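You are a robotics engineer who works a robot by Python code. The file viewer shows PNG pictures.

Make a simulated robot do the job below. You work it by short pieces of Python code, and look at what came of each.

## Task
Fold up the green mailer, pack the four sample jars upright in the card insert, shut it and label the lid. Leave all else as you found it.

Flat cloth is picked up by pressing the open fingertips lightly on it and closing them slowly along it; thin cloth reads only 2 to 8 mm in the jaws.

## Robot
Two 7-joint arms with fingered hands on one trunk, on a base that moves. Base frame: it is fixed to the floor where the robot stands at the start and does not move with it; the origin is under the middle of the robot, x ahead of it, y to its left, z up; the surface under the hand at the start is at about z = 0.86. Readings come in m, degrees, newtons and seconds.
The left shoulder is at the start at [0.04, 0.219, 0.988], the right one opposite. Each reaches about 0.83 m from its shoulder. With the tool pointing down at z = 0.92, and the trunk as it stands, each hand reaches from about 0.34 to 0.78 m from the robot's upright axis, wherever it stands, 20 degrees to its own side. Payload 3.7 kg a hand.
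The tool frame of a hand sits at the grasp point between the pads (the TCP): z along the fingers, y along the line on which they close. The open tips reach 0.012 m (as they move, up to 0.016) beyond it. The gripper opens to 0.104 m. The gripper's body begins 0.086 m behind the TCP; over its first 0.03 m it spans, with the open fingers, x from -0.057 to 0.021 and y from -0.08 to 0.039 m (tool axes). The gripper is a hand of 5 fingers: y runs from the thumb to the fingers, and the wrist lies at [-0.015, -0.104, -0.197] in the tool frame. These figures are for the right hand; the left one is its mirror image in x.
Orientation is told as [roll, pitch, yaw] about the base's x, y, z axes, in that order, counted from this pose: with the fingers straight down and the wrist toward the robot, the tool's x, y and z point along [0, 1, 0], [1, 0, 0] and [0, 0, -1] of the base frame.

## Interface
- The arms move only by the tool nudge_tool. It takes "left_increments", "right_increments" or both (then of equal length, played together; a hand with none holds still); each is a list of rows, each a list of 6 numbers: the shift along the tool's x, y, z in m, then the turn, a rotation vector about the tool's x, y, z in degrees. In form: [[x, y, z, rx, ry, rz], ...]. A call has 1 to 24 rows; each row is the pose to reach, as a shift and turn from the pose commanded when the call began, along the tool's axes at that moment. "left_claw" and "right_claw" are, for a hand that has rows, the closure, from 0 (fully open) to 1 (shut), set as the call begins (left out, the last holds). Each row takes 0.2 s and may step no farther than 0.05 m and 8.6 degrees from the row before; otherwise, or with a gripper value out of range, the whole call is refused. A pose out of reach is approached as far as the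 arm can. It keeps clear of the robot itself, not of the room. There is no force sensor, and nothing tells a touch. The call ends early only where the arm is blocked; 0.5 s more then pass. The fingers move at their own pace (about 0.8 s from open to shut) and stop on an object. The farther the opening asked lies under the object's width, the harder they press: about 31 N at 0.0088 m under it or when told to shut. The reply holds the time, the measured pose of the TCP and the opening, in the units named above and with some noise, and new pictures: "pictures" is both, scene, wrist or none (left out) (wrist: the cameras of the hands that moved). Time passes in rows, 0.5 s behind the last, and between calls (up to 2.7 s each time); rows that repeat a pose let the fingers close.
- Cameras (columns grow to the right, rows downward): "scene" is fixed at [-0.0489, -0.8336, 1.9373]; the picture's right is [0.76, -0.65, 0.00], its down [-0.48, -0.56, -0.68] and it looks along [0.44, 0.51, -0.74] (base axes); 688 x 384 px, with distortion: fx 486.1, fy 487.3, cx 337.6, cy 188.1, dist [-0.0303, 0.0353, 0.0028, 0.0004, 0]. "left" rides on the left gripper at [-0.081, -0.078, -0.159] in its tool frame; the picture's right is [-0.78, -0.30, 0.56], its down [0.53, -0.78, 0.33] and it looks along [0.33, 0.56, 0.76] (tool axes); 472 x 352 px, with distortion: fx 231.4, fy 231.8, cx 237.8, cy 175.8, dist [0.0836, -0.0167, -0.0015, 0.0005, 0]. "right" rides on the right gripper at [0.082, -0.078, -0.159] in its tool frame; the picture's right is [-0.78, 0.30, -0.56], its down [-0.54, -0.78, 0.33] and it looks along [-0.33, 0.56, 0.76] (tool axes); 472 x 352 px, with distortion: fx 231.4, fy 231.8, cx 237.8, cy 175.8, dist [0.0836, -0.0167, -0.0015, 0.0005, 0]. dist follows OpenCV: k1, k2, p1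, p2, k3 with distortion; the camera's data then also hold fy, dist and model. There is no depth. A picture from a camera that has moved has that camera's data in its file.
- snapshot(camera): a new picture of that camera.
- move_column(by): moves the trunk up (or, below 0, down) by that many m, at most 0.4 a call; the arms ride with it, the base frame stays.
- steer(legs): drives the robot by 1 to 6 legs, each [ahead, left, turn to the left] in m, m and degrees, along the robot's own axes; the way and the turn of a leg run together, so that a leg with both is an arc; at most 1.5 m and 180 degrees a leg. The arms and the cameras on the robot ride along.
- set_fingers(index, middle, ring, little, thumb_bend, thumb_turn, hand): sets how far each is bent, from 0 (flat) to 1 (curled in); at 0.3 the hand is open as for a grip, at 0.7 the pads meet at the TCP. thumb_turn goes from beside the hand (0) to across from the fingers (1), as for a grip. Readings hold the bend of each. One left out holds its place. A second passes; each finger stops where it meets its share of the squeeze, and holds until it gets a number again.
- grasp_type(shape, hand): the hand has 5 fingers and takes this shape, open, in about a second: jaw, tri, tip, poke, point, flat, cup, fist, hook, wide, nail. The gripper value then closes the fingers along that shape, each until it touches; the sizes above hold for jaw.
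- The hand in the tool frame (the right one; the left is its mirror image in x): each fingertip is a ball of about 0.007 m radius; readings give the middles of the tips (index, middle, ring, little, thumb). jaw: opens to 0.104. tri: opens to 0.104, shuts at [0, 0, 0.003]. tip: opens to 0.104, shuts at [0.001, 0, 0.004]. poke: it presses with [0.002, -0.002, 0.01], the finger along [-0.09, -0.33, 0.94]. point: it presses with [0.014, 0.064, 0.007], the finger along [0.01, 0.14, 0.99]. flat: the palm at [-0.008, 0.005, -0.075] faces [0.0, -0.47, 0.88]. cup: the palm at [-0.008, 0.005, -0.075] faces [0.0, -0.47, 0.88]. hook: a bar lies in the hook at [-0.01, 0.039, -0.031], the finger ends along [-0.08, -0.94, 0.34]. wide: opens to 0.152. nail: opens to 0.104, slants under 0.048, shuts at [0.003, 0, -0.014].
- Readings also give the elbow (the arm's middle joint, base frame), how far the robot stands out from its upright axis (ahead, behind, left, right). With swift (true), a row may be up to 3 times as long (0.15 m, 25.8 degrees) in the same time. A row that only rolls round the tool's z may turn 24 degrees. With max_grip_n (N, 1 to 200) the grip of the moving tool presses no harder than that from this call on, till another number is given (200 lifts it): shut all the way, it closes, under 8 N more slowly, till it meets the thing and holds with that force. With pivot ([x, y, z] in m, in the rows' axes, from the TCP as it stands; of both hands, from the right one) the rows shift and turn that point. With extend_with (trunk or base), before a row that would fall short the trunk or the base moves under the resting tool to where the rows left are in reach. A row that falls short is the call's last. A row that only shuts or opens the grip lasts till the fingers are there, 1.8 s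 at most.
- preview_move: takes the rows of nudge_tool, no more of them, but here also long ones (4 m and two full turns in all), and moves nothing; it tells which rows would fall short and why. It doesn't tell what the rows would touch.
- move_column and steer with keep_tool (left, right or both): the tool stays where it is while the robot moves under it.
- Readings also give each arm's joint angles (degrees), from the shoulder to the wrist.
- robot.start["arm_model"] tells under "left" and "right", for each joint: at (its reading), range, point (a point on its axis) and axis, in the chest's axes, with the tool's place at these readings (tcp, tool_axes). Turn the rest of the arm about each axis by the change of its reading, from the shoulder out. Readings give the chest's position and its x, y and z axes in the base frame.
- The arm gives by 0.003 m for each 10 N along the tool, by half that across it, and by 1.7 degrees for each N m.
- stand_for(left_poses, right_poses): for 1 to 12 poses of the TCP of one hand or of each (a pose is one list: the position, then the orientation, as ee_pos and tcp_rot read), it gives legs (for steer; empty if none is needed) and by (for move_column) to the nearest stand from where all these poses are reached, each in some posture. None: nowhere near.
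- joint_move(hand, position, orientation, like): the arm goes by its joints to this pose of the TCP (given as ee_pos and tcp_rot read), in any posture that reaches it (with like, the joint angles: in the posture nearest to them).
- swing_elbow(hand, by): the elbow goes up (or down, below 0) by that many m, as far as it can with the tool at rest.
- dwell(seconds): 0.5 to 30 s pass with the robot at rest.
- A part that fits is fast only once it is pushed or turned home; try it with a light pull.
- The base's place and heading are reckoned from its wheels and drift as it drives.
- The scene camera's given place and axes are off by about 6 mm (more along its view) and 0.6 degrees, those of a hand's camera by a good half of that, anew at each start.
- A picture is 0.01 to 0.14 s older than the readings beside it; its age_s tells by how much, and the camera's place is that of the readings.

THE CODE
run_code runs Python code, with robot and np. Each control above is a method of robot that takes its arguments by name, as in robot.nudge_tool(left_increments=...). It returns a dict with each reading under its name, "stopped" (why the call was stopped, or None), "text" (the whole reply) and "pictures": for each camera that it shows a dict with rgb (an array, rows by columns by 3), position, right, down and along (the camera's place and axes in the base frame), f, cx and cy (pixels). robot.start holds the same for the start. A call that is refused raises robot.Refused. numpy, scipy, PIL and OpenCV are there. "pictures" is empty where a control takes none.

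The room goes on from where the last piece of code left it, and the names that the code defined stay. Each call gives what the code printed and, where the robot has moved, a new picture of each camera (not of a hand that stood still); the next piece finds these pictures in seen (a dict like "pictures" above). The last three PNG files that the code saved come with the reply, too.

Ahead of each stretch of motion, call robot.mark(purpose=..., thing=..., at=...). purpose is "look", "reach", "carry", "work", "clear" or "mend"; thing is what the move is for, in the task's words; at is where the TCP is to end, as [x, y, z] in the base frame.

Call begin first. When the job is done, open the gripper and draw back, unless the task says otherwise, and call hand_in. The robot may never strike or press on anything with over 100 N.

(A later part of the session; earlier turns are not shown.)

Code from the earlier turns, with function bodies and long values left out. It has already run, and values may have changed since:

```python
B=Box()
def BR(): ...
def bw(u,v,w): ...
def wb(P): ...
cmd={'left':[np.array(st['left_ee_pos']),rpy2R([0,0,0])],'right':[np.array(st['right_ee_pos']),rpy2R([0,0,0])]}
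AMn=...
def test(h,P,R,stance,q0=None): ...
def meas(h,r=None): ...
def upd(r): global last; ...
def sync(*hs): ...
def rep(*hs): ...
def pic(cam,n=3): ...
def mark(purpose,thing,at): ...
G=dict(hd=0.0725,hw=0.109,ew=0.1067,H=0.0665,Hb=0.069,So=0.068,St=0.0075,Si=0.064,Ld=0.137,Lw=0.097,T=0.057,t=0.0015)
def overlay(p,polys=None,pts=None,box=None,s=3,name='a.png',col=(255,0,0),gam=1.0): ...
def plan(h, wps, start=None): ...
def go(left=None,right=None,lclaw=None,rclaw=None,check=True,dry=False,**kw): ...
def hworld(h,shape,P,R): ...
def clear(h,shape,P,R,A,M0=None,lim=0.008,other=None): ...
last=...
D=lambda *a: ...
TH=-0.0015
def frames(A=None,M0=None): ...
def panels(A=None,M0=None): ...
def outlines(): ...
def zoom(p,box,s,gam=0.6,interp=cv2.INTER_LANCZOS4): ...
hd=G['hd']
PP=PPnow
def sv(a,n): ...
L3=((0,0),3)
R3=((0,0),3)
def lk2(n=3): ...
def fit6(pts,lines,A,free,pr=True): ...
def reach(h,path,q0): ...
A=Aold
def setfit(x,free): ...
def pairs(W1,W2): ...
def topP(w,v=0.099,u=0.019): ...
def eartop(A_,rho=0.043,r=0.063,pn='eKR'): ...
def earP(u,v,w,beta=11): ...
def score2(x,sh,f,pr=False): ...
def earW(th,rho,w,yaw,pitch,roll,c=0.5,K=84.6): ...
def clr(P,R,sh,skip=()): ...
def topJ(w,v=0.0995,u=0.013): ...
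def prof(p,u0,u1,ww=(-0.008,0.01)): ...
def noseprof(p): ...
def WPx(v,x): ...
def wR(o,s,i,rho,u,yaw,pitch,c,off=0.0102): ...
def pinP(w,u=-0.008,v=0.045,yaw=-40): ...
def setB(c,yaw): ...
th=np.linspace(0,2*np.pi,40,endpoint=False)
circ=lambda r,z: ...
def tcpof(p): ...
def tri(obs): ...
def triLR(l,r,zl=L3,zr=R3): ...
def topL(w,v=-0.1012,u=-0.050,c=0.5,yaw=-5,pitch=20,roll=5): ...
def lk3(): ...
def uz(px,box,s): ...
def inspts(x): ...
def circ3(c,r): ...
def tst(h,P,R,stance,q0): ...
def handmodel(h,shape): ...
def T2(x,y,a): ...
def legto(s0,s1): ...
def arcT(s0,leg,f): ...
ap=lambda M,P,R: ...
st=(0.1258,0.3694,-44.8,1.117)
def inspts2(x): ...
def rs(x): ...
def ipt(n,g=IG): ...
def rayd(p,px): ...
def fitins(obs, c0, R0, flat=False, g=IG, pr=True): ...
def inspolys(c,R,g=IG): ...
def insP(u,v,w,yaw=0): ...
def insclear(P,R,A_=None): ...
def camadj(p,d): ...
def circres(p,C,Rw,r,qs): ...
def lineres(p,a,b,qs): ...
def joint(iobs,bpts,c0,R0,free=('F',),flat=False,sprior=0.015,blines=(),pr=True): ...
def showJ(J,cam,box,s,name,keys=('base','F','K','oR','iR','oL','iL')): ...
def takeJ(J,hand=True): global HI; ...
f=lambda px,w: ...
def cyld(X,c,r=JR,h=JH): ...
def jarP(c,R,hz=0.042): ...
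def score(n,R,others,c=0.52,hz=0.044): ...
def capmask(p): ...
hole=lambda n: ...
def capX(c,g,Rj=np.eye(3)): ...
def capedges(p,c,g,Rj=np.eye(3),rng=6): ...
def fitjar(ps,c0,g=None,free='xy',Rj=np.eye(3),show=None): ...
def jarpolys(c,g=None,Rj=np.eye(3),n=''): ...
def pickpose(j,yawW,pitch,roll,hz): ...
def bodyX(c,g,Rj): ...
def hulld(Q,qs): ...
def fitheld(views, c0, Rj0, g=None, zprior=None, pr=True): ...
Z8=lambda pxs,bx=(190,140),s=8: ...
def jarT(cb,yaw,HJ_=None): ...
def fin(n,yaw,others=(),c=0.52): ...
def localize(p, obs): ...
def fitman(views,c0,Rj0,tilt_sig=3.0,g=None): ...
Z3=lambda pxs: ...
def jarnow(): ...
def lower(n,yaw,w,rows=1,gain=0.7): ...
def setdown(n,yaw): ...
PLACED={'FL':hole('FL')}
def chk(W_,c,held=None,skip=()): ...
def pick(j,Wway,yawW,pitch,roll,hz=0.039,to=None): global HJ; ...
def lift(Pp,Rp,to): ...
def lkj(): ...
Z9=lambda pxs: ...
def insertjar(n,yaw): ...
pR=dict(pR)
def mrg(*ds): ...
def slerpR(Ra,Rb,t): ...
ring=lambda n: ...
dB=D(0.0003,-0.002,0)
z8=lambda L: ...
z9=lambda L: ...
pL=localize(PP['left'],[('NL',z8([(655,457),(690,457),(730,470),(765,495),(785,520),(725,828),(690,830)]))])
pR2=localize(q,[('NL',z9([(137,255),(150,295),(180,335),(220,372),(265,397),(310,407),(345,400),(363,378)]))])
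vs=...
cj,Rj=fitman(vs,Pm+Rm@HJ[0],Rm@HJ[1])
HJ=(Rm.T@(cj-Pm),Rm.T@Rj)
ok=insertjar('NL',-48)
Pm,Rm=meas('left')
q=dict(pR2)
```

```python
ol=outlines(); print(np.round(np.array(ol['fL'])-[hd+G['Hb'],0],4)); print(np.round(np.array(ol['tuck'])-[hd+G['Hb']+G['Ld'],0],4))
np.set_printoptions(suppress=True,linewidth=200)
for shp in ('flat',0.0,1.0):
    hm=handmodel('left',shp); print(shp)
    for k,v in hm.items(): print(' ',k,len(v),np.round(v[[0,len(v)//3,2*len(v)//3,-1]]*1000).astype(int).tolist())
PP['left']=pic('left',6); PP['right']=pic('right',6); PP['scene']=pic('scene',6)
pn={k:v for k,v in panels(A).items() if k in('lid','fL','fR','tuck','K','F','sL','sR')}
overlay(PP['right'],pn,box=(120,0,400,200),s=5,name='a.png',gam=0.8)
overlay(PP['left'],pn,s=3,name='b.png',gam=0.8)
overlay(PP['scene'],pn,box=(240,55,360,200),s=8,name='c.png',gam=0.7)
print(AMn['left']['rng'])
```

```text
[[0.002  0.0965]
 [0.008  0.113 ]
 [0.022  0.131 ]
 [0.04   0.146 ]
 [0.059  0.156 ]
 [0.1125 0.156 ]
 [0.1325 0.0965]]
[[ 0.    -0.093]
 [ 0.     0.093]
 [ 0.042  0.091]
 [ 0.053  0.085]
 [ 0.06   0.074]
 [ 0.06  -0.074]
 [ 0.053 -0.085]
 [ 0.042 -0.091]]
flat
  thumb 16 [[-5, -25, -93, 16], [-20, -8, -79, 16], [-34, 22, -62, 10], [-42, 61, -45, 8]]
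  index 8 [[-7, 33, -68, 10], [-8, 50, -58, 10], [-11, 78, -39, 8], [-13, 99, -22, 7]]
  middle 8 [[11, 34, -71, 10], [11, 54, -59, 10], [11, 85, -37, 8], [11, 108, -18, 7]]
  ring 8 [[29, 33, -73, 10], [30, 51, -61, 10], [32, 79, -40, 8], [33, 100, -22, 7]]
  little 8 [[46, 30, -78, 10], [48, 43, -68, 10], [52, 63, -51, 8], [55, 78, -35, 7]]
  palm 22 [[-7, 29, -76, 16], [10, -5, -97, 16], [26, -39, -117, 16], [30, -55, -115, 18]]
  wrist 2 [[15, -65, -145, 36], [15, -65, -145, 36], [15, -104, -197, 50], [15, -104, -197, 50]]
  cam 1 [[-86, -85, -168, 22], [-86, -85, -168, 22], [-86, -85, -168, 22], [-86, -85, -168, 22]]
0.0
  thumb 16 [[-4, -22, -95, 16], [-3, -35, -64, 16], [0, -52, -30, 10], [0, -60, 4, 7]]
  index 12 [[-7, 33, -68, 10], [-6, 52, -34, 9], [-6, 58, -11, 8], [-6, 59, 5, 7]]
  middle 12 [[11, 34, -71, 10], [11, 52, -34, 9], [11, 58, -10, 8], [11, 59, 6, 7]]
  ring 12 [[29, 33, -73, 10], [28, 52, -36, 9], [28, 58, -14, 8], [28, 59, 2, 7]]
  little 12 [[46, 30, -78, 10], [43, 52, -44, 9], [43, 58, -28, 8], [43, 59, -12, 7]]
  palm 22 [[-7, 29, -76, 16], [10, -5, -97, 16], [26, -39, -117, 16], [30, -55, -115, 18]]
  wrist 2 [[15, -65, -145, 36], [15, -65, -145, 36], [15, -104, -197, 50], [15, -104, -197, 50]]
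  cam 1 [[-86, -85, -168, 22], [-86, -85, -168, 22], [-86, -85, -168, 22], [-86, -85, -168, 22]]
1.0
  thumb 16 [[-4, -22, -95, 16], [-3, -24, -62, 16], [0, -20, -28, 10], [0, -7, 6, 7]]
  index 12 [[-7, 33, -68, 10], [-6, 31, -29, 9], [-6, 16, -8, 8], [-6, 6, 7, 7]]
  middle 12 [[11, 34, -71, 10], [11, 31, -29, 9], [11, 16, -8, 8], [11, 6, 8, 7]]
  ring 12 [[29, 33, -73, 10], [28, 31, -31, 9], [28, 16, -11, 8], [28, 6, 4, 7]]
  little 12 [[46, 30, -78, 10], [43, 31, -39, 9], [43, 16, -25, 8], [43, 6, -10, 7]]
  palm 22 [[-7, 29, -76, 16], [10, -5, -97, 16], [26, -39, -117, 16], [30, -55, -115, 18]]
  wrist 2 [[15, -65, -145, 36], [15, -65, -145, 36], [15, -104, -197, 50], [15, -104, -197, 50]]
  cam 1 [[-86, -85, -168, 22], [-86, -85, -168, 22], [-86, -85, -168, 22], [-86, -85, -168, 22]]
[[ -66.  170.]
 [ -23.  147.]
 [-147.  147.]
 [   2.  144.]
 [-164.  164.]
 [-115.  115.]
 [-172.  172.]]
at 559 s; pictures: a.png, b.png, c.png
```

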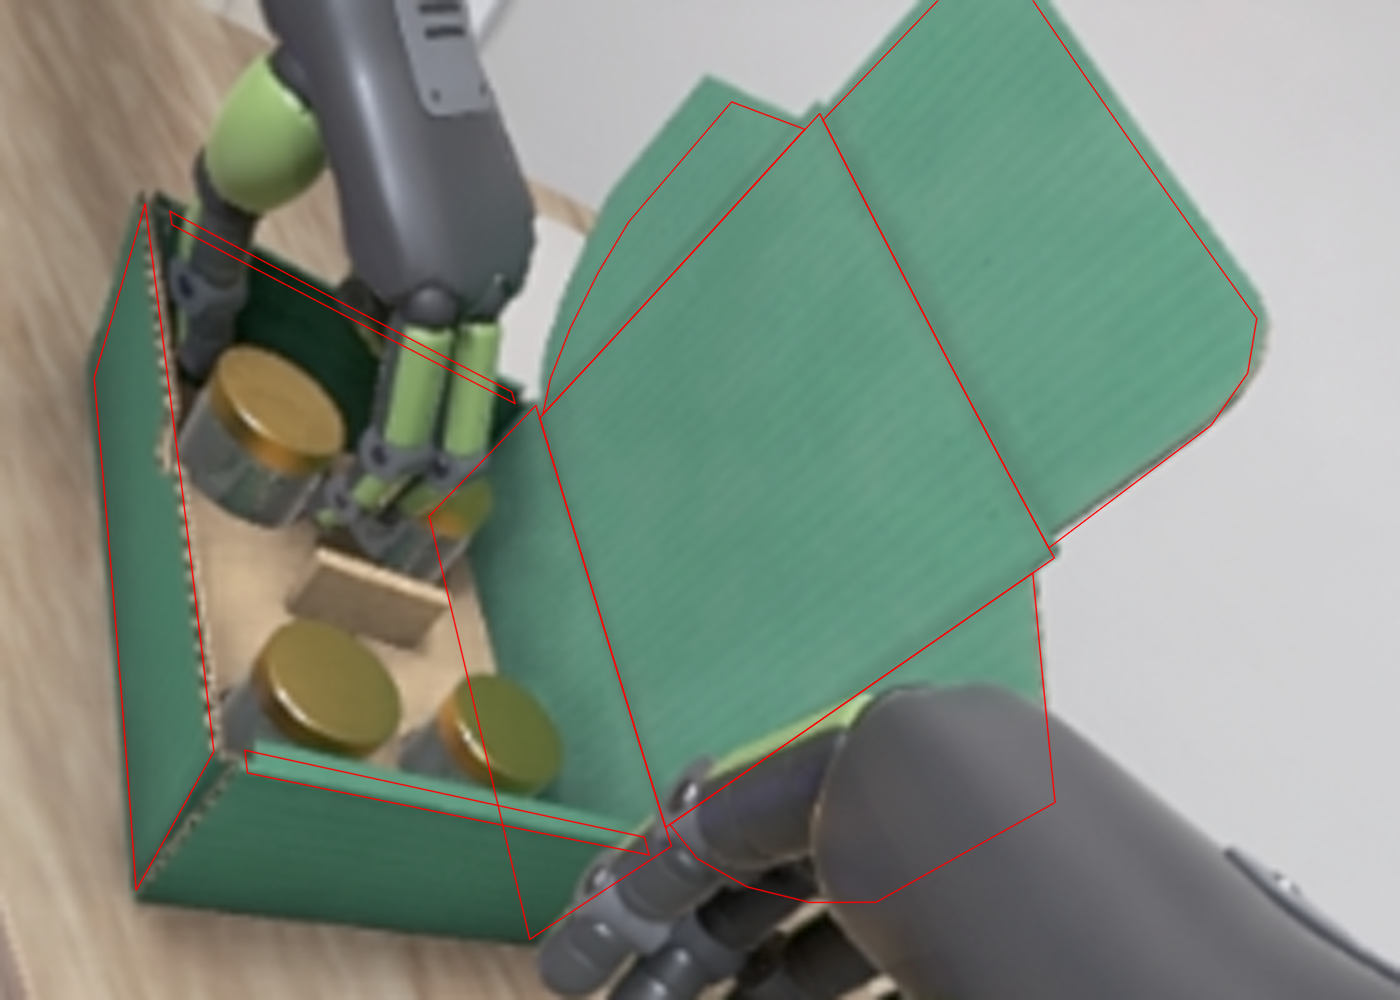

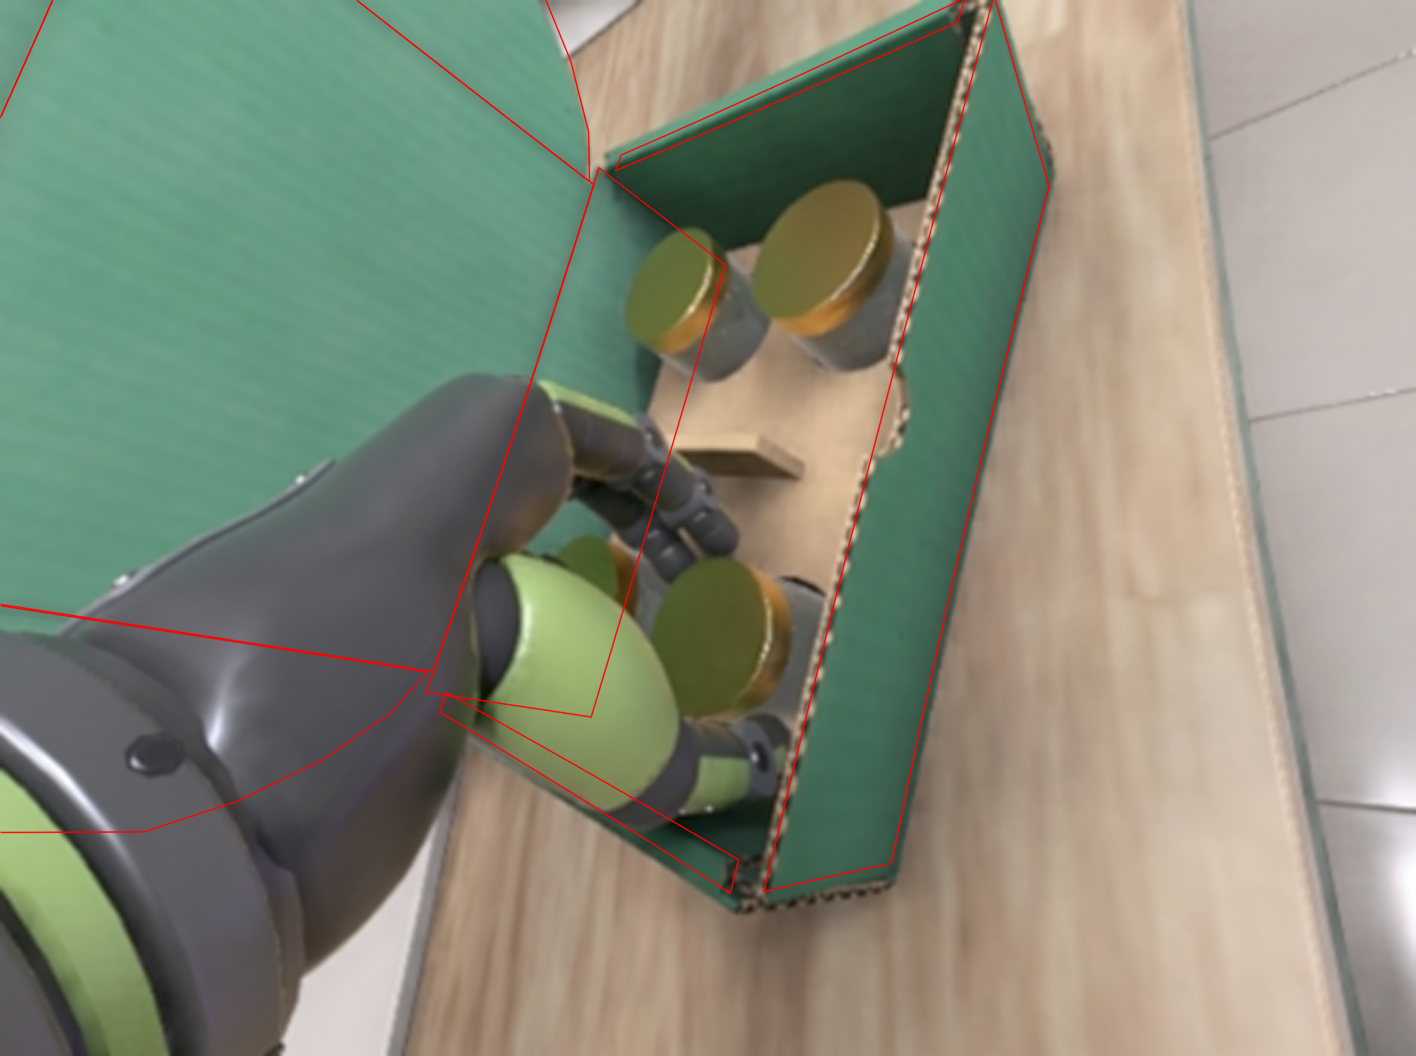

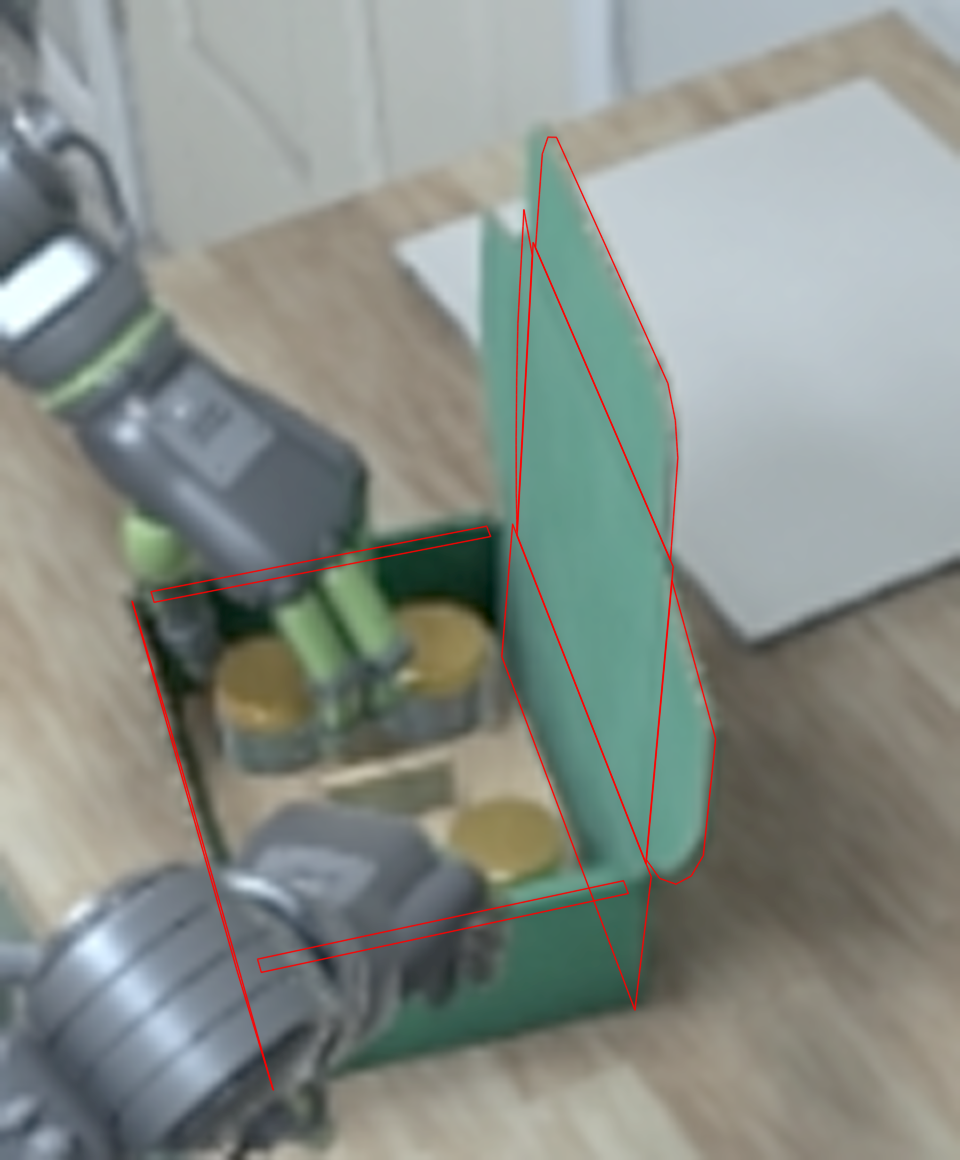

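```python
A['fL']=0
_hm10=handmodel
def handmodel(h,shape):
    if shape=='idx':
        S={k:v.copy() for k,v in _hm10(h,'flat').items()}; T_=_hm10(h,('tri',1.0)); sx=1 if h=='left' else -1
        S['ring']=T_['ring']; S['little']=T_['little']; m=T_['ring'].copy(); m[:,0]-=sx*0.017; m[:,2]+=0.002; S['middle']=m
        S['thumb']=_hm10(h,0.8)['thumb'].copy()
        return S
    return _hm10(h,shape)
def fing(h):
    I=handmodel(h,'idx')['index']; f=I[-1,:3]-I[-4,:3]; f/=np.linalg.norm(f); n=np.array([0,-f[2],f[1]]); n-=f*(n@f); n/=np.linalg.norm(n); return I[-1,:3],f,n
def Rfn(h,f3,n3):
    _,f,n=fing(h); f3=np.array(f3,float); f3/=np.linalg.norm(f3); n3=np.array(n3,float); n3-=f3*(n3@f3); n3/=np.linalg.norm(n3)
    return BR()@np.c_[f3,n3,np.cross(f3,n3)]@np.c_[f,n,np.cross(f,n)].T
def Rflap(h,beta,gam,rho):
    s=1 if h=='left' else -1; b,g,r=np.radians([beta,gam,rho])
    fh=np.array([np.sin(b),-s*np.cos(b),0]); f3=np.cos(g)*fh-np.sin(g)*np.array([0,0,1.]); n3=np.array([-np.cos(b),-s*np.sin(b),0]); up=np.sin(g)*fh+np.cos(g)*np.array([0,0,1.])
    return Rfn(h,f3,np.cos(r)*n3-np.sin(r)*up)     # rho>0: the pad faces downward
def flaptip(h,R,al,phi,s_tip=0.094,L=0.018,K=None,r=0.0073):
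    s=1 if h=='left' else -1; K=A['K'] if K is None else K
    fr=frames({**A,'K':K,'lid':180-phi-K}); M=fr['lid']; es,ev,en=M[:3,0],s*M[:3,1],M[:3,2]
    H0=(M@np.array([hd+G['Hb']+s_tip,s*G['Lw'],TH,1]))[:3]
    f3=R@fing(h)[1]; f2=np.array([f3@ev,f3@en]); f2/=np.linalg.norm(f2); be=np.degrees(np.arctan2(-f2[1],-f2[0])); a=np.radians(al); rr=r+0.0015
    if al<=be: n2=np.array([f2[1],-f2[0]]); c=0.0595*np.array([np.cos(a),np.sin(a)])-n2*rr+f2*L
    else: c=(0.0595-L)*np.array([np.cos(a),np.sin(a)])-rr*np.array([-np.sin(a),np.cos(a)])
    return H0+c[0]*ev+c[1]*en
def flappose(h,R,al,phi,**k): return flaptip(h,R,al,phi,**k)-R@fing(h)[0],R
print(fing('left'),TH)
seq=[(0,95.6),(20,94),(45,90),(70,86),(97,82),(97,65),(97,50),(97,37)]
for al,ph in seq: print(al,ph,np.round(wb(flaptip('left',Rflap('left',45,30,0),al,ph)),3))
```

```text
(array([-0.0127,  0.099 , -0.022 ]), array([-0.07138123,  0.77642739,  0.62615112]), array([-0.        , -0.62775245,  0.77841304])) -0.0015
0 95.6 [0.107 0.15  0.158]
20 94 [0.084 0.146 0.161]
45 90 [0.056 0.132 0.161]
70 86 [0.037 0.119 0.158]
97 82 [0.024 0.1   0.154]
97 65 [0.001 0.1   0.134]
97 50 [-0.014  0.1    0.112]
97 37 [-0.021  0.1    0.09 ]
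at 559 s; pictures: none, as the robot has not moved
```

```python
print(last['right_joint angles'], last['left_joint angles'])
def evalflap(stance,be,ga,ro,q0s=None):
    out={}
    for h in ('left','right'):
        R=Rflap(h,be,ga,ro); q=np.array(last[h+'_joint angles'],float) if q0s is None else q0s[h]; mm=999; 
        for al,ph in [(0,95.6),(45,90),(97,82),(97,55),(97,37)]:
            P,_=flappose(h,R,al,ph); q,e,mg,el=test(h,P,R,stance,q); mm=min(mm,mg if e<0.002 else -1)
        out[h]=(int(mm),np.round(q).astype(int).tolist())
    return out
def stanceB(u,v,dyaw,z): p=bw(u,v,0); return (p[0],p[1],B.yaw+dyaw,z)
for nm,S in (('now',st),('face.50',stanceB(-0.50,0,0,1.117)),('face.56',stanceB(-0.56,0,0,1.117)),('face.62',stanceB(-0.62,0,0,1.117))):
    for ga in (20,35,50):
        for ro in (0,30):
            o=evalflap(S,45,ga,ro); print(nm,ga,ro,o)
```

```text
[69.8, 40.2, -45.7, 85.0, 104.0, -81.9, -41.2] [64.6, 48.5, -63.4, 127.2, 49.6, -81.4, 42.3]
now 20 0 {'left': (-1, [17, 89, -43, 144, 7, -25, 163]), 'right': (33, [35, 40, -32, 110, 97, -62, 55])}
now 20 30 {'left': (-1, [27, 90, -51, 144, 20, -30, 124]), 'right': (34, [41, 44, -39, 109, 94, -59, 29])}
now 35 0 {'left': (-1, [20, 77, -22, 144, 62, -51, 128]), 'right': (34, [58, 45, -51, 109, 99, -65, 70])}
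now 35 30 {'left': (-1, [45, 82, -47, 144, 63, -53, 101]), 'right': (35, [64, 47, -59, 108, 96, -65, 43])}
now 50 0 {'left': (3, [74, 73, -64, 141, 82, -65, 131]), 'right': (27, [78, 41, -67, 104, 102, -72, 80])}
now 50 30 {'left': (4, [82, 73, -71, 140, 85, -70, 101]), 'right': (26, [83, 41, -74, 103, 101, -75, 51])}
face.50 20 0 {'left': (12, [18, 62, -26, 132, 82, -38, 79]), 'right': (12, [22, 65, -31, 132, 82, -35, 81])}
face.50 20 30 {'left': (12, [29, 68, -38, 131, 77, -37, 59]), 'right': (12, [30, 68, -40, 132, 76, -37, 59])}
face.50 35 0 {'left': (13, [50, 65, -48, 131, 85, -51, 96]), 'right': (13, [52, 65, -50, 131, 85, -51, 96])}
face.50 35 30 {'left': (14, [58, 67, -57, 130, 83, -55, 69]), 'right': (14, [59, 67, -58, 130, 83, -55, 70])}
face.50 50 0 {'left': (19, [77, 59, -68, 124, 94, -65, 104]), 'right': (19, [78, 59, -68, 124, 94, -65, 104])}
face.50 50 30 {'left': (20, [82, 59, -73, 123, 93, -70, 75]), 'right': (20, [83, 59, -73, 123, 93, -70, 76])}
face.56 20 0 {'left': (24, [27, 52, -27, 120, 85, -47, 73]), 'right': (24, [28, 53, -29, 120, 85, -45, 73])}
face.56 20 30 {'left': (25, [35, 58, -38, 119, 81, -45, 50]), 'right': (24, [36, 58, -39, 119, 81, -44, 51])}
face.56 35 0 {'left': (26, [54, 57, -49, 118, 88, -55, 88]), 'right': (26, [55, 57, -50, 118, 88, -55, 89])}
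face.56 35 30 {'left': (27, [61, 59, -58, 117, 86, -58, 62]), 'right': (27, [62, 59, -58, 117, 86, -58, 62])}
face.56 50 0 {'left': (31, [77, 52, -67, 111, 95, -67, 96]), 'right': (33, [77, 52, -67, 111, 95, -67, 96])}
face.56 50 30 {'left': (29, [82, 53, -73, 109, 94, -71, 67]), 'right': (30, [82, 52, -73, 109, 94, -71, 68])}
face.62 20 0 {'left': (38, [34, 43, -28, 106, 87, -53, 66]), 'right': (38, [35, 44, -29, 106, 87, -52, 66])}
face.62 20 30 {'left': (38, [40, 48, -37, 105, 84, -51, 42]), 'right': (38, [41, 49, -38, 105, 84, -51, 42])}
face.62 35 0 {'left': (39, [57, 49, -49, 103, 89, -59, 80]), 'right': (40, [58, 49, -50, 103, 89, -59, 81])}
face.62 35 30 {'left': (38, [64, 51, -57, 102, 88, -61, 54]), 'right': (39, [64, 51, -57, 102, 88, -61, 54])}
face.62 50 0 {'left': (28, [77, 45, -66, 95, 96, -70, 88]), 'right': (29, [78, 45, -66, 95, 96, -70, 88])}
face.62 50 30 {'left': (26, [82, 45, -72, 94, 95, -73, 59]), 'right': (27, [82, 45, -72, 94, 95, -73, 59])}
at 559 s; pictures: none, as the robot has not moved
```

```python
S1=stanceB(-0.60,0,0,1.117); leg=legto(st[:3],S1[:3]); print(S1,leg)
print(last.keys())
P0,R0=cmd['left']; PL=P0+D(0,0.004,0.080)
for f in np.linspace(0,1,6):
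    T=arcT(st[:3],leg,f); o=[]
    for h,(P,R),shp in (('left',(PL,R0),('tri',0.54)),('right',cmd['right'],0.6)):
        P2,R2=ap(T,P,R); o.append((np.round(wb(P2),3),clear(h,shp,P2,R2,A,lim=0.04)[:1]))
    print(round(f,1),o)
circ=lambda c,r,z:np.c_[c[0]+r*np.cos(th),c[1]+r*np.sin(th),np.full(len(th),z)]
overlay(PP['scene'],{'a':circ(st,0.27,0.0),'b':circ(S1,0.27,0.0)},s=2,name='a.png')
```

```text
(np.float64(-0.009223249328763394), np.float64(0.33007594605058793), np.float64(-23.913929641959005), 1.117) [-0.08977057019549027, -0.10926744977806846, 20.886070358040993]
dict_keys(['stopped', 'text', 'clock', 'left_ee_pos', 'left_tcp_rot', 'left_finger_gap', 'left_shape', 'left_bend', 'left_fingertips', 'left_joint angles', 'left_elbow', 'right_ee_pos', 'right_tcp_rot', 'right_finger_gap', 'right_shape', 'right_bend', 'right_fingertips', 'right_joint angles', 'right_elbow', "left joints allow a turn about the tool's z of", 'trunk travel left (down, up)', 'robot x, y, heading', 'stands out', 'chest position', 'chest axes', 'pictures'])
0.0 [(array([-0.028,  0.06 ,  0.127]), []), (array([-0.058, -0.222,  0.142]), [])]
0.2 [(array([-0.051,  0.079,  0.127]), []), (array([-0.061, -0.205,  0.142]), [])]
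0.4 [(array([-0.075,  0.096,  0.127]), []), (array([-0.064, -0.187,  0.142]), [])]
0.6 [(array([-0.101,  0.112,  0.127]), []), (array([-0.069, -0.17 ,  0.142]), [])]
0.8 [(array([-0.127,  0.125,  0.127]), []), (array([-0.076, -0.154,  0.142]), [])]
1.0 [(array([-0.155,  0.137,  0.127]), []), (array([-0.083, -0.138,  0.142]), [])]
at 559 s; pictures: a.png
```

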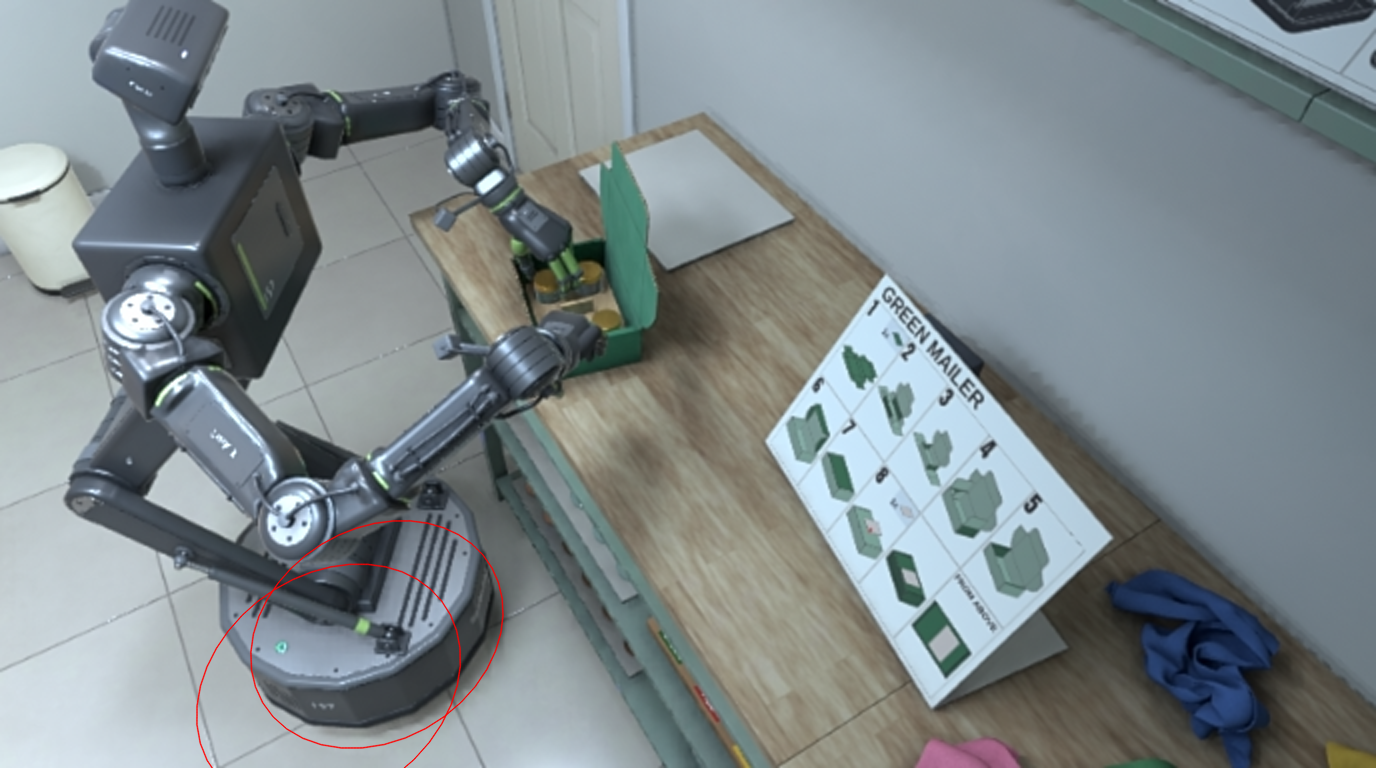

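```python
mark('clear','sample jar',PL)
go(left=[(P0+[0,0,0.022],R0,1),(PL,R0,2)])
PP['left']=pic('left',6); pre_L=PP['left']; PP['right']=pic('right',6); pre_R=PP['right']
mark('reach','green mailer',bw(-0.155,0.137,0.127))
r=upd(robot.steer(legs=[leg])); print(r['stopped'],r['robot x, y, heading'],r['chest position'],r['stands out'])
sync('left','right'); rep('left','right')
st=(*r['robot x, y, heading'],r['chest position'][2])
lk2(6)
```

```text
left tcp [0.5384 0.155  0.9859] box [-0.0284  0.0619  0.1248] err mm [-0.6  2.  -2.3] deg [ 0.2  0.1 -0.1] gap 0.0481 bend [0.52, 0.52, 0.95, 0.97, 0.51, 1.0] q [ 75  47 -58 126  62 -89  41]
None [-0.0117, 0.3294, -23.2] [-0.0058, 0.3297, 1.1144] [0.583, 0.371, 0.516, 0.49]
left tcp [0.4563 0.2794 0.9843] box [-0.1539  0.1424  0.1232] err mm [0. 0. 0.] deg [0. 0. 0.] gap 0.0481 bend [0.52, 0.52, 0.95, 0.97, 0.51, 1.0] q [ 75  47 -58 126  62 -89  41]
right tcp [ 0.4123 -0.0027  1.0003] box [-0.0798 -0.1333  0.1392] err mm [0. 0. 0.] deg [0. 0. 0.] gap 0.0403 bend [0.54, 0.54, 0.55, 0.54, 0.55, 1.0] q [ 70  40 -46  85 104 -82 -41]
at 562 s; pictures: scene, right, left, a.png, b.png, c.png
```

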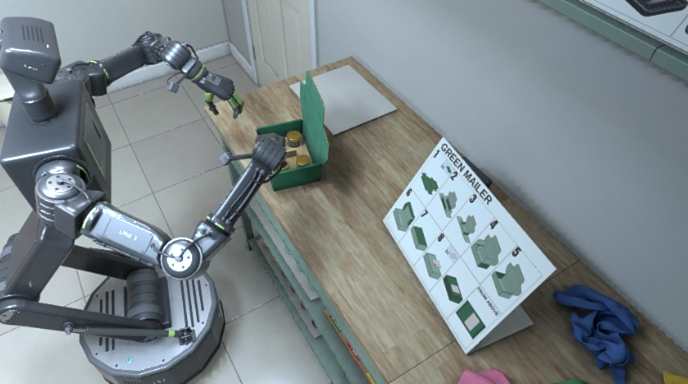

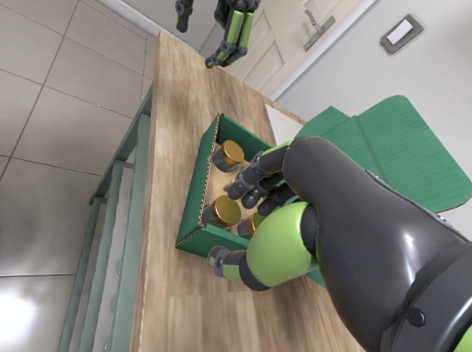

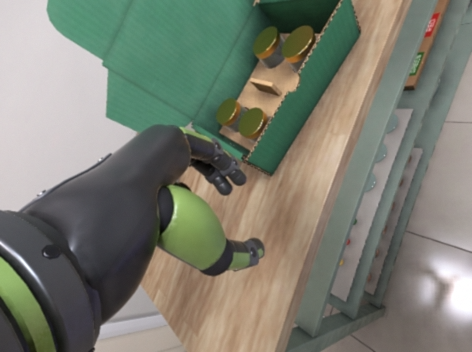

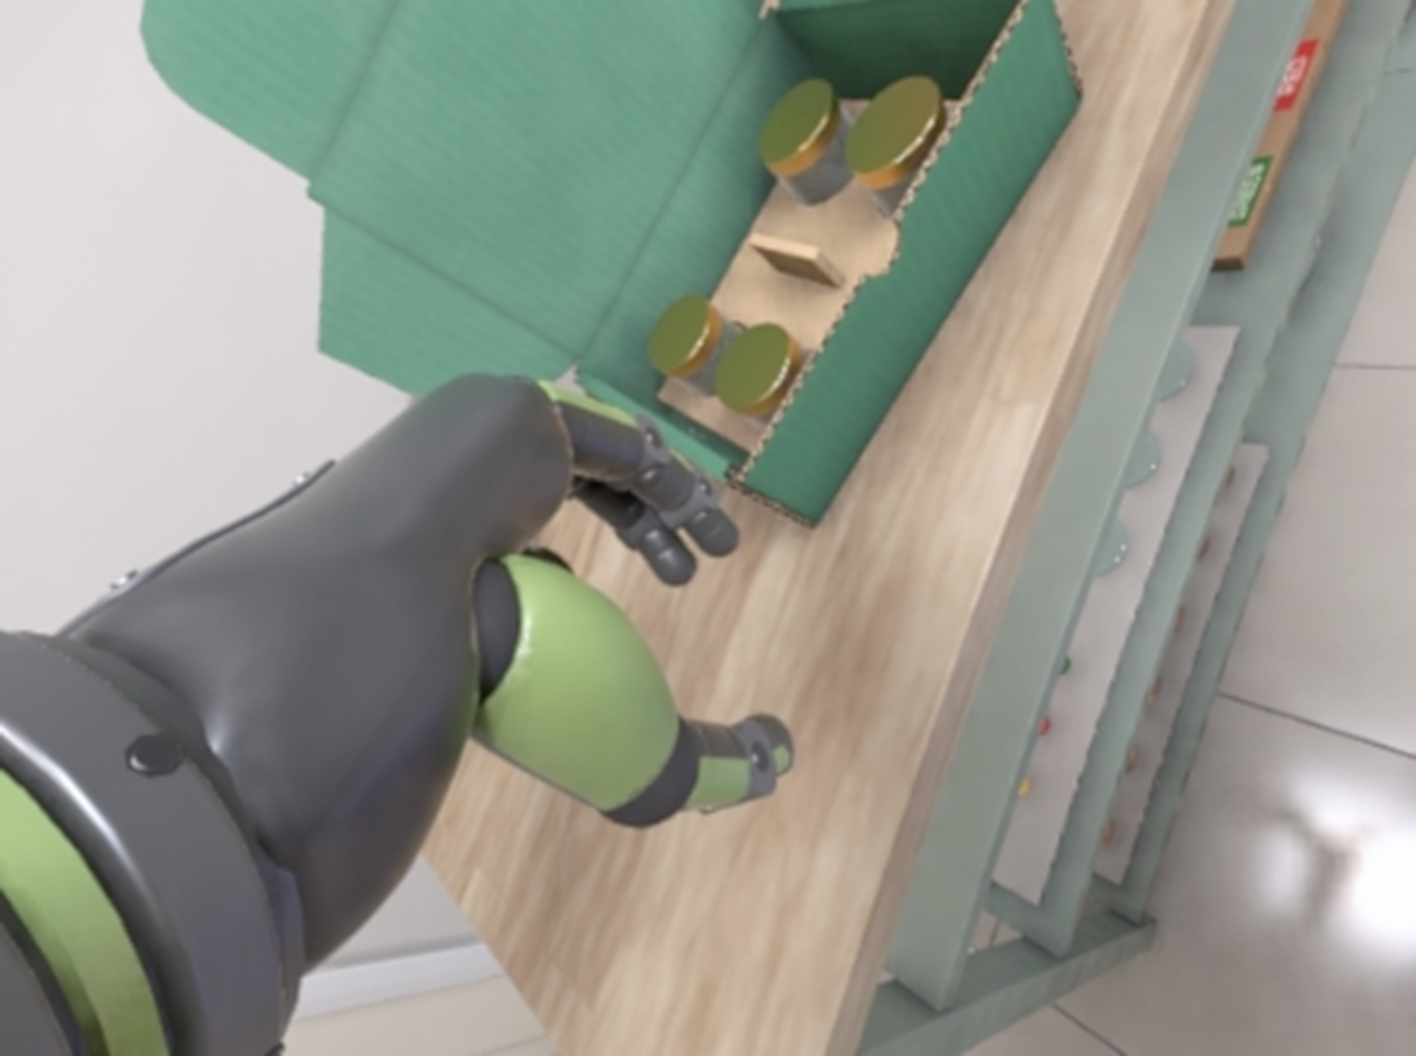

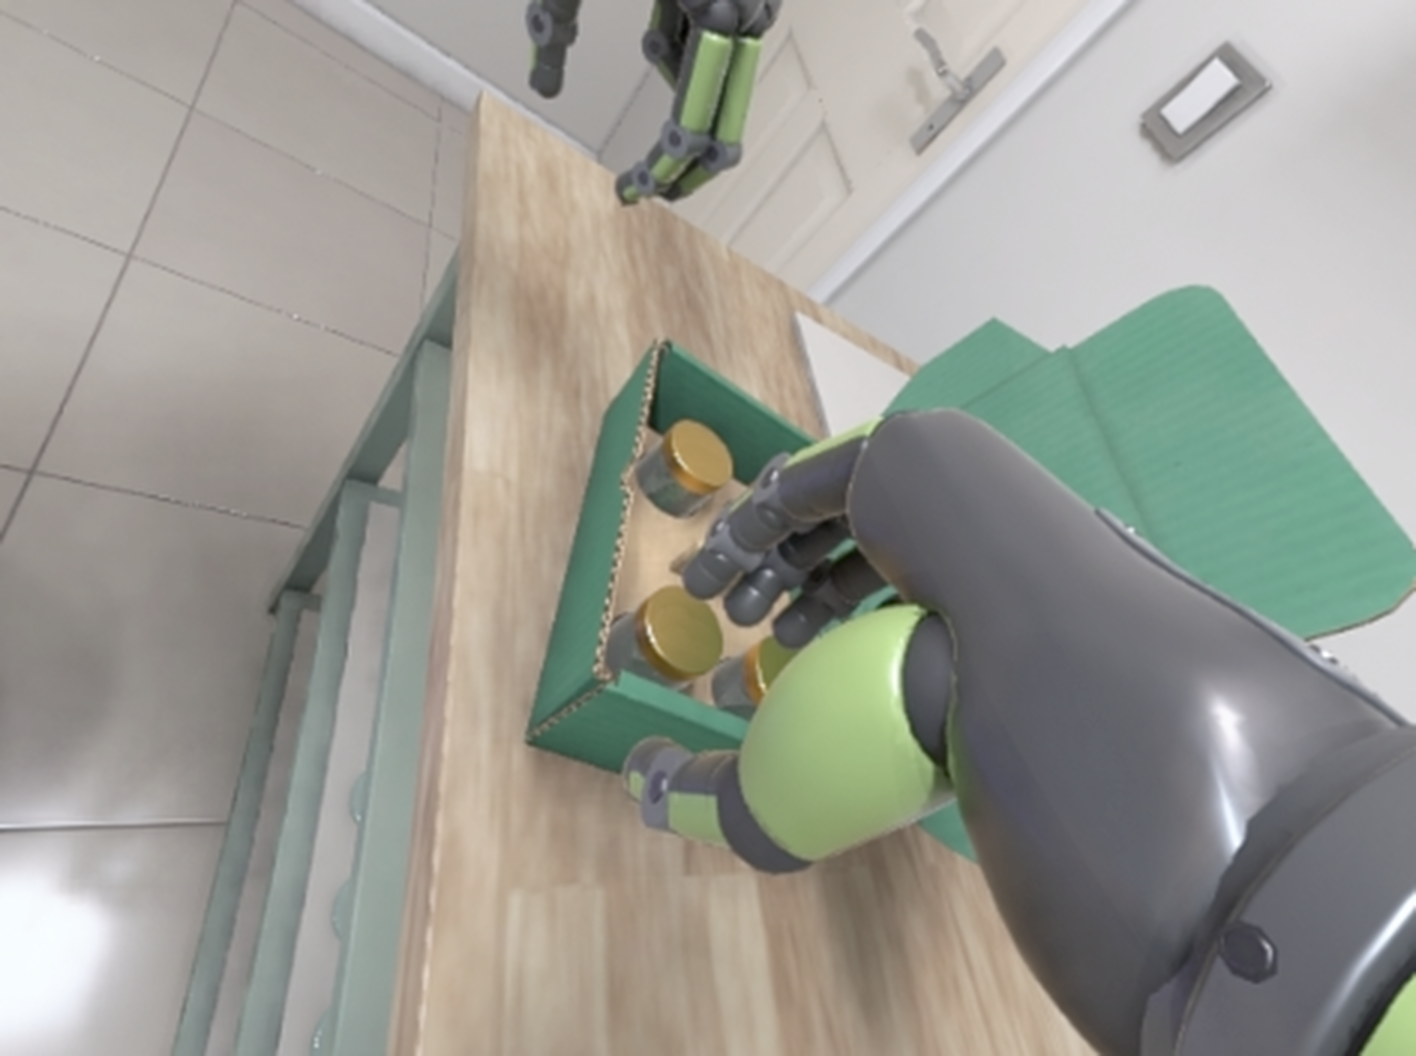

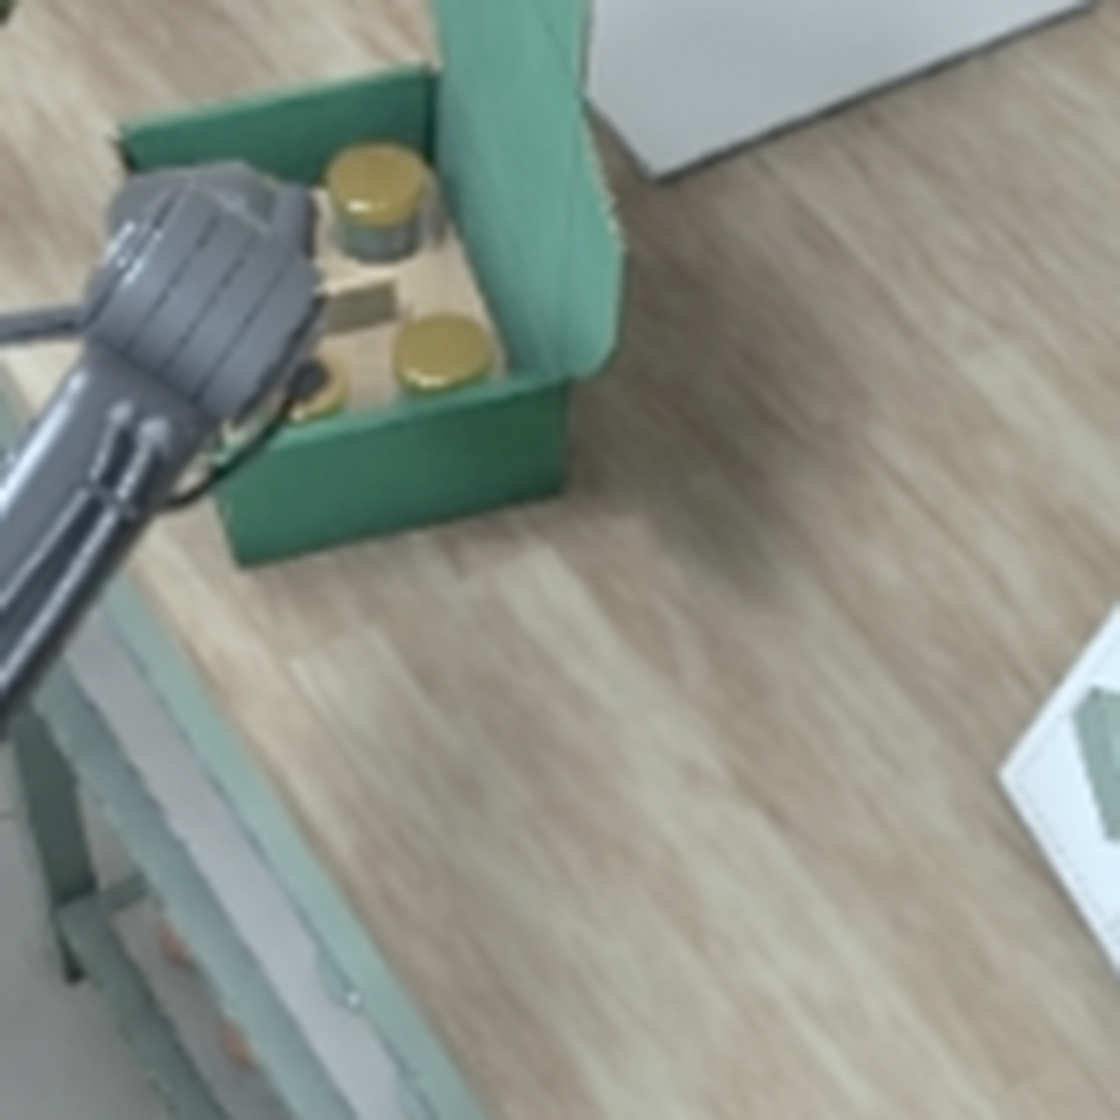

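```python
u0=hd+G['Hb']; u1=u0+G['Ld']; uF=-(hd+G['H']); print(L3,R3, np.round(ol['F'],4))
pts=[('left','lid',u1,0.0965,0,(309,192),L3),('left','fL',u0+0.1125,0.156,0,(319,350),L3),('left','lid',u0+0.1325,0.0965,0,(325,207),L3),
('left','base',-0.0715,0.1085,-0.003,(815,525),L3),('left','base',-0.0715,-0.1085,-0.003,(1081,98),L3),('left','F',uF,0.011,-0.0015,(860,280),L3),('left','F',uF,-0.011,-0.0015,(897,220),L3),
('right','lid',u1,0.0965,0,(1066,346),R3),('right','fL',u0+0.1125,0.156,0,(995,318),R3),('right','base',-0.0715,-0.1085,-0.003,(528,742),R3),('right','base',-0.0715,0.1085,-0.003,(605,412),R3),('right','F',uF,0.1037,-0.0015,(660,342),R3),('right','F',uF,-0.1037,-0.0015,(600,678),R3)]
lines=[('left','lid',(u0,-0.1,0),(u0,0.1,0),[(600,325),(680,178),(740,65)],L3),('left','lid',(u1,-0.1,0),(u1,0.1,0),[(335,135),(385,20)],L3),('right','lid',(u1,-0.1,0),(u1,0.1,0),[(1090,400),(1140,505)],R3)]
free=['K','lid','fL','F']; x=fit6(pts,lines,A,free)
```

```text
((0, 0), 3) ((0, 0), 3) [[-0.0708 -0.1037]
 [-0.0708  0.1037]
 [-0.138   0.1037]
 [-0.138  -0.1037]]
d(uvw) [1.6 0.9 0.9] rot [-0.42  0.12  0.09] {'K': np.float64(85.5), 'lid': np.float64(-1.4), 'fL': np.float64(-1.2), 'F': np.float64(84.2)} [0.7 1.  1.2 0.8 0.8 2.8 0.7 0.4 0.7 0.6 1.2 0.3 3.1] [ 0.4 -0.1 -0.3  0.2  0.5  0.   0.2]
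at 562 s; pictures: none, as the robot has not moved
```

```python
setfit(x,free)
RF={h:Rflap(h,45,33,12) for h in ('left','right')}
_h11=handmodel
def handmodel(h,shape):
    S=_h11(h,shape)
    if shape=='idx': S['thumb']=_h11(h,0.54)['thumb'].copy()
    return S
for al,ph in [(-1,95.9),(20,94),(45,90),(70,86),(97,82),(97,65),(97,50),(97,37),(97,32)]:
    A2={**A,'fL':al,'fR':al,'lid':180-ph-A['K']}
    PLh=flappose('left',RF['left'],al,ph); PRh=flappose('right',RF['right'],al,ph)
    print(al,ph,clear('left','idx',*PLh,A2,lim=0.02,other=hworld('right','idx',*PRh))[:5])
PRE={}
for h,s in (('left',1),('right',-1)):
    P,R=flappose(h,RF[h],0,95.9); PRE[h]=(P+D(0.004,s*0.028,0),R)
    pl=plan(h,[(PRE[h][0]+D(-0.06,s*0.02,0.0),slerpR(cmd[h][1],R,0.85)),PRE[h]])
    print(h,len(pl),[ (clear(h,'idx',P_,R_,A,lim=0.05) or [('-',)])[0] for P_,R_ in pl]); print(reach(h,pl,last[h+'_joint angles']))
```

```text
B [0.5411 0.087  0.8611] -23.8
-1 95.9 [(0, 'index5', 'fL')]
20 94 [(0, 'index5', 'fL')]
45 90 [(-1, 'index6', 'fL')]
70 86 [(0, 'index7', 'fL')]
97 82 [(0, 'index7', 'fL')]
97 65 [(0, 'index7', 'fL')]
97 50 [(0, 'index7', 'fL')]
97 37 [(0, 'index7', 'fL'), (15, 'index7', 'iL'), (15, 'index7', 'sL'), (16, 'index7', 'oL'), (18, 'index7', 'eFL')]
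97 32 [(0, 'index7', 'fL'), (6, 'index7', 'iL'), (6, 'index7', 'sL'), (8, 'index7', 'oL'), (9, 'index7', 'eFL')]
left 11 [('-',), ('-',), ('-',), ('-',), ('-',), ('-',), ('-',), (46, 'index7', 'fL'), (43, 'index7', 'fL'), (21, 'index7', 'fL'), (23, 'index7', 'fL')]
('24 28 33 38 43 45 44 43 42 41 40', array([ 75,  38, -48,  64,  99, -75,  44]))
right 15 [('-',), ('-',), ('-',), ('-',), ('-',), ('-',), ('-',), ('-',), (49, 'index7', 'fR'), (41, 'index7', 'fR'), (35, 'index7', 'fR'), (36, 'index7', 'fR'), (20, 'index7', 'fR'), (14, 'index7', 'fR'), (23, 'index7', 'fR')]
('35 36 36 36 36 37 37 38 38 38 39 39 39 39 40', array([ 73,  39, -46,  66,  98, -75,  46]))
at 562 s; pictures: none, as the robot has not moved
```

```python
mark('reach','lid flaps of the green mailer',PRE['left'][0])
for h in ('left','right'):
    r=upd(robot.set_fingers(index=0.0,middle=1.0,ring=1.0,little=1.0,hand=h)); print(h,r[h+'_bend'],r[h+'_fingertips'])
W={}
for h,s in (('left',1),('right',-1)):
    W[h]=[(PRE[h][0]+D(-0.06,s*0.028,0.0),slerpR(cmd[h][1],RF[h],0.9)),(PRE[h][0]+D(-0.015,s*0.008,0),RF[h]),PRE[h]]
go(left=W['left'],right=W['right'])
lk2(6)
```

```text
left [0.32, 0.72, 1.0, 1.0, 0.51, 1.0] [[-0.0089, 0.0598, 0.0006], [0.0111, 0.009, -0.0049], [0.0252, -0.0094, -0.0626], [0.0364, -0.0099, -0.0676], [0.0008, -0.0319, 0.0026]]
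right [0.0, 0.92, 0.92, 0.89, 0.58, 0.99] [[0.0119, 0.0959, -0.0231], [-0.0101, -0.0179, -0.0429], [-0.0227, -0.022, -0.047], [-0.0327, -0.0198, -0.0445], [0.0009, -0.028, 0.0023]]
left tcp [0.6153 0.2406 1.035 ] box [0.0058 0.1705 0.1739] err mm [-2.2 -1.6  1. ] deg [ 0.2 -0.  -0.1] gap 0.1164 bend [0.0, 1.0, 1.0, 1.0, 0.58, 0.99] q [ 71  38 -42  67  95 -77  46]
right tcp [ 0.4752 -0.0741  1.0354] box [ 0.0048 -0.174   0.1743] err mm [-3.2 -2.   1.4] deg [ 0.1 -0.1  0.1] gap 0.1129 bend [0.0, 1.0, 1.0, 1.0, 0.58, 0.99] q [ 74  42 -50  69 101 -73  46]
at 569 s; pictures: scene, right, left, a.png, b.png, c.png
```

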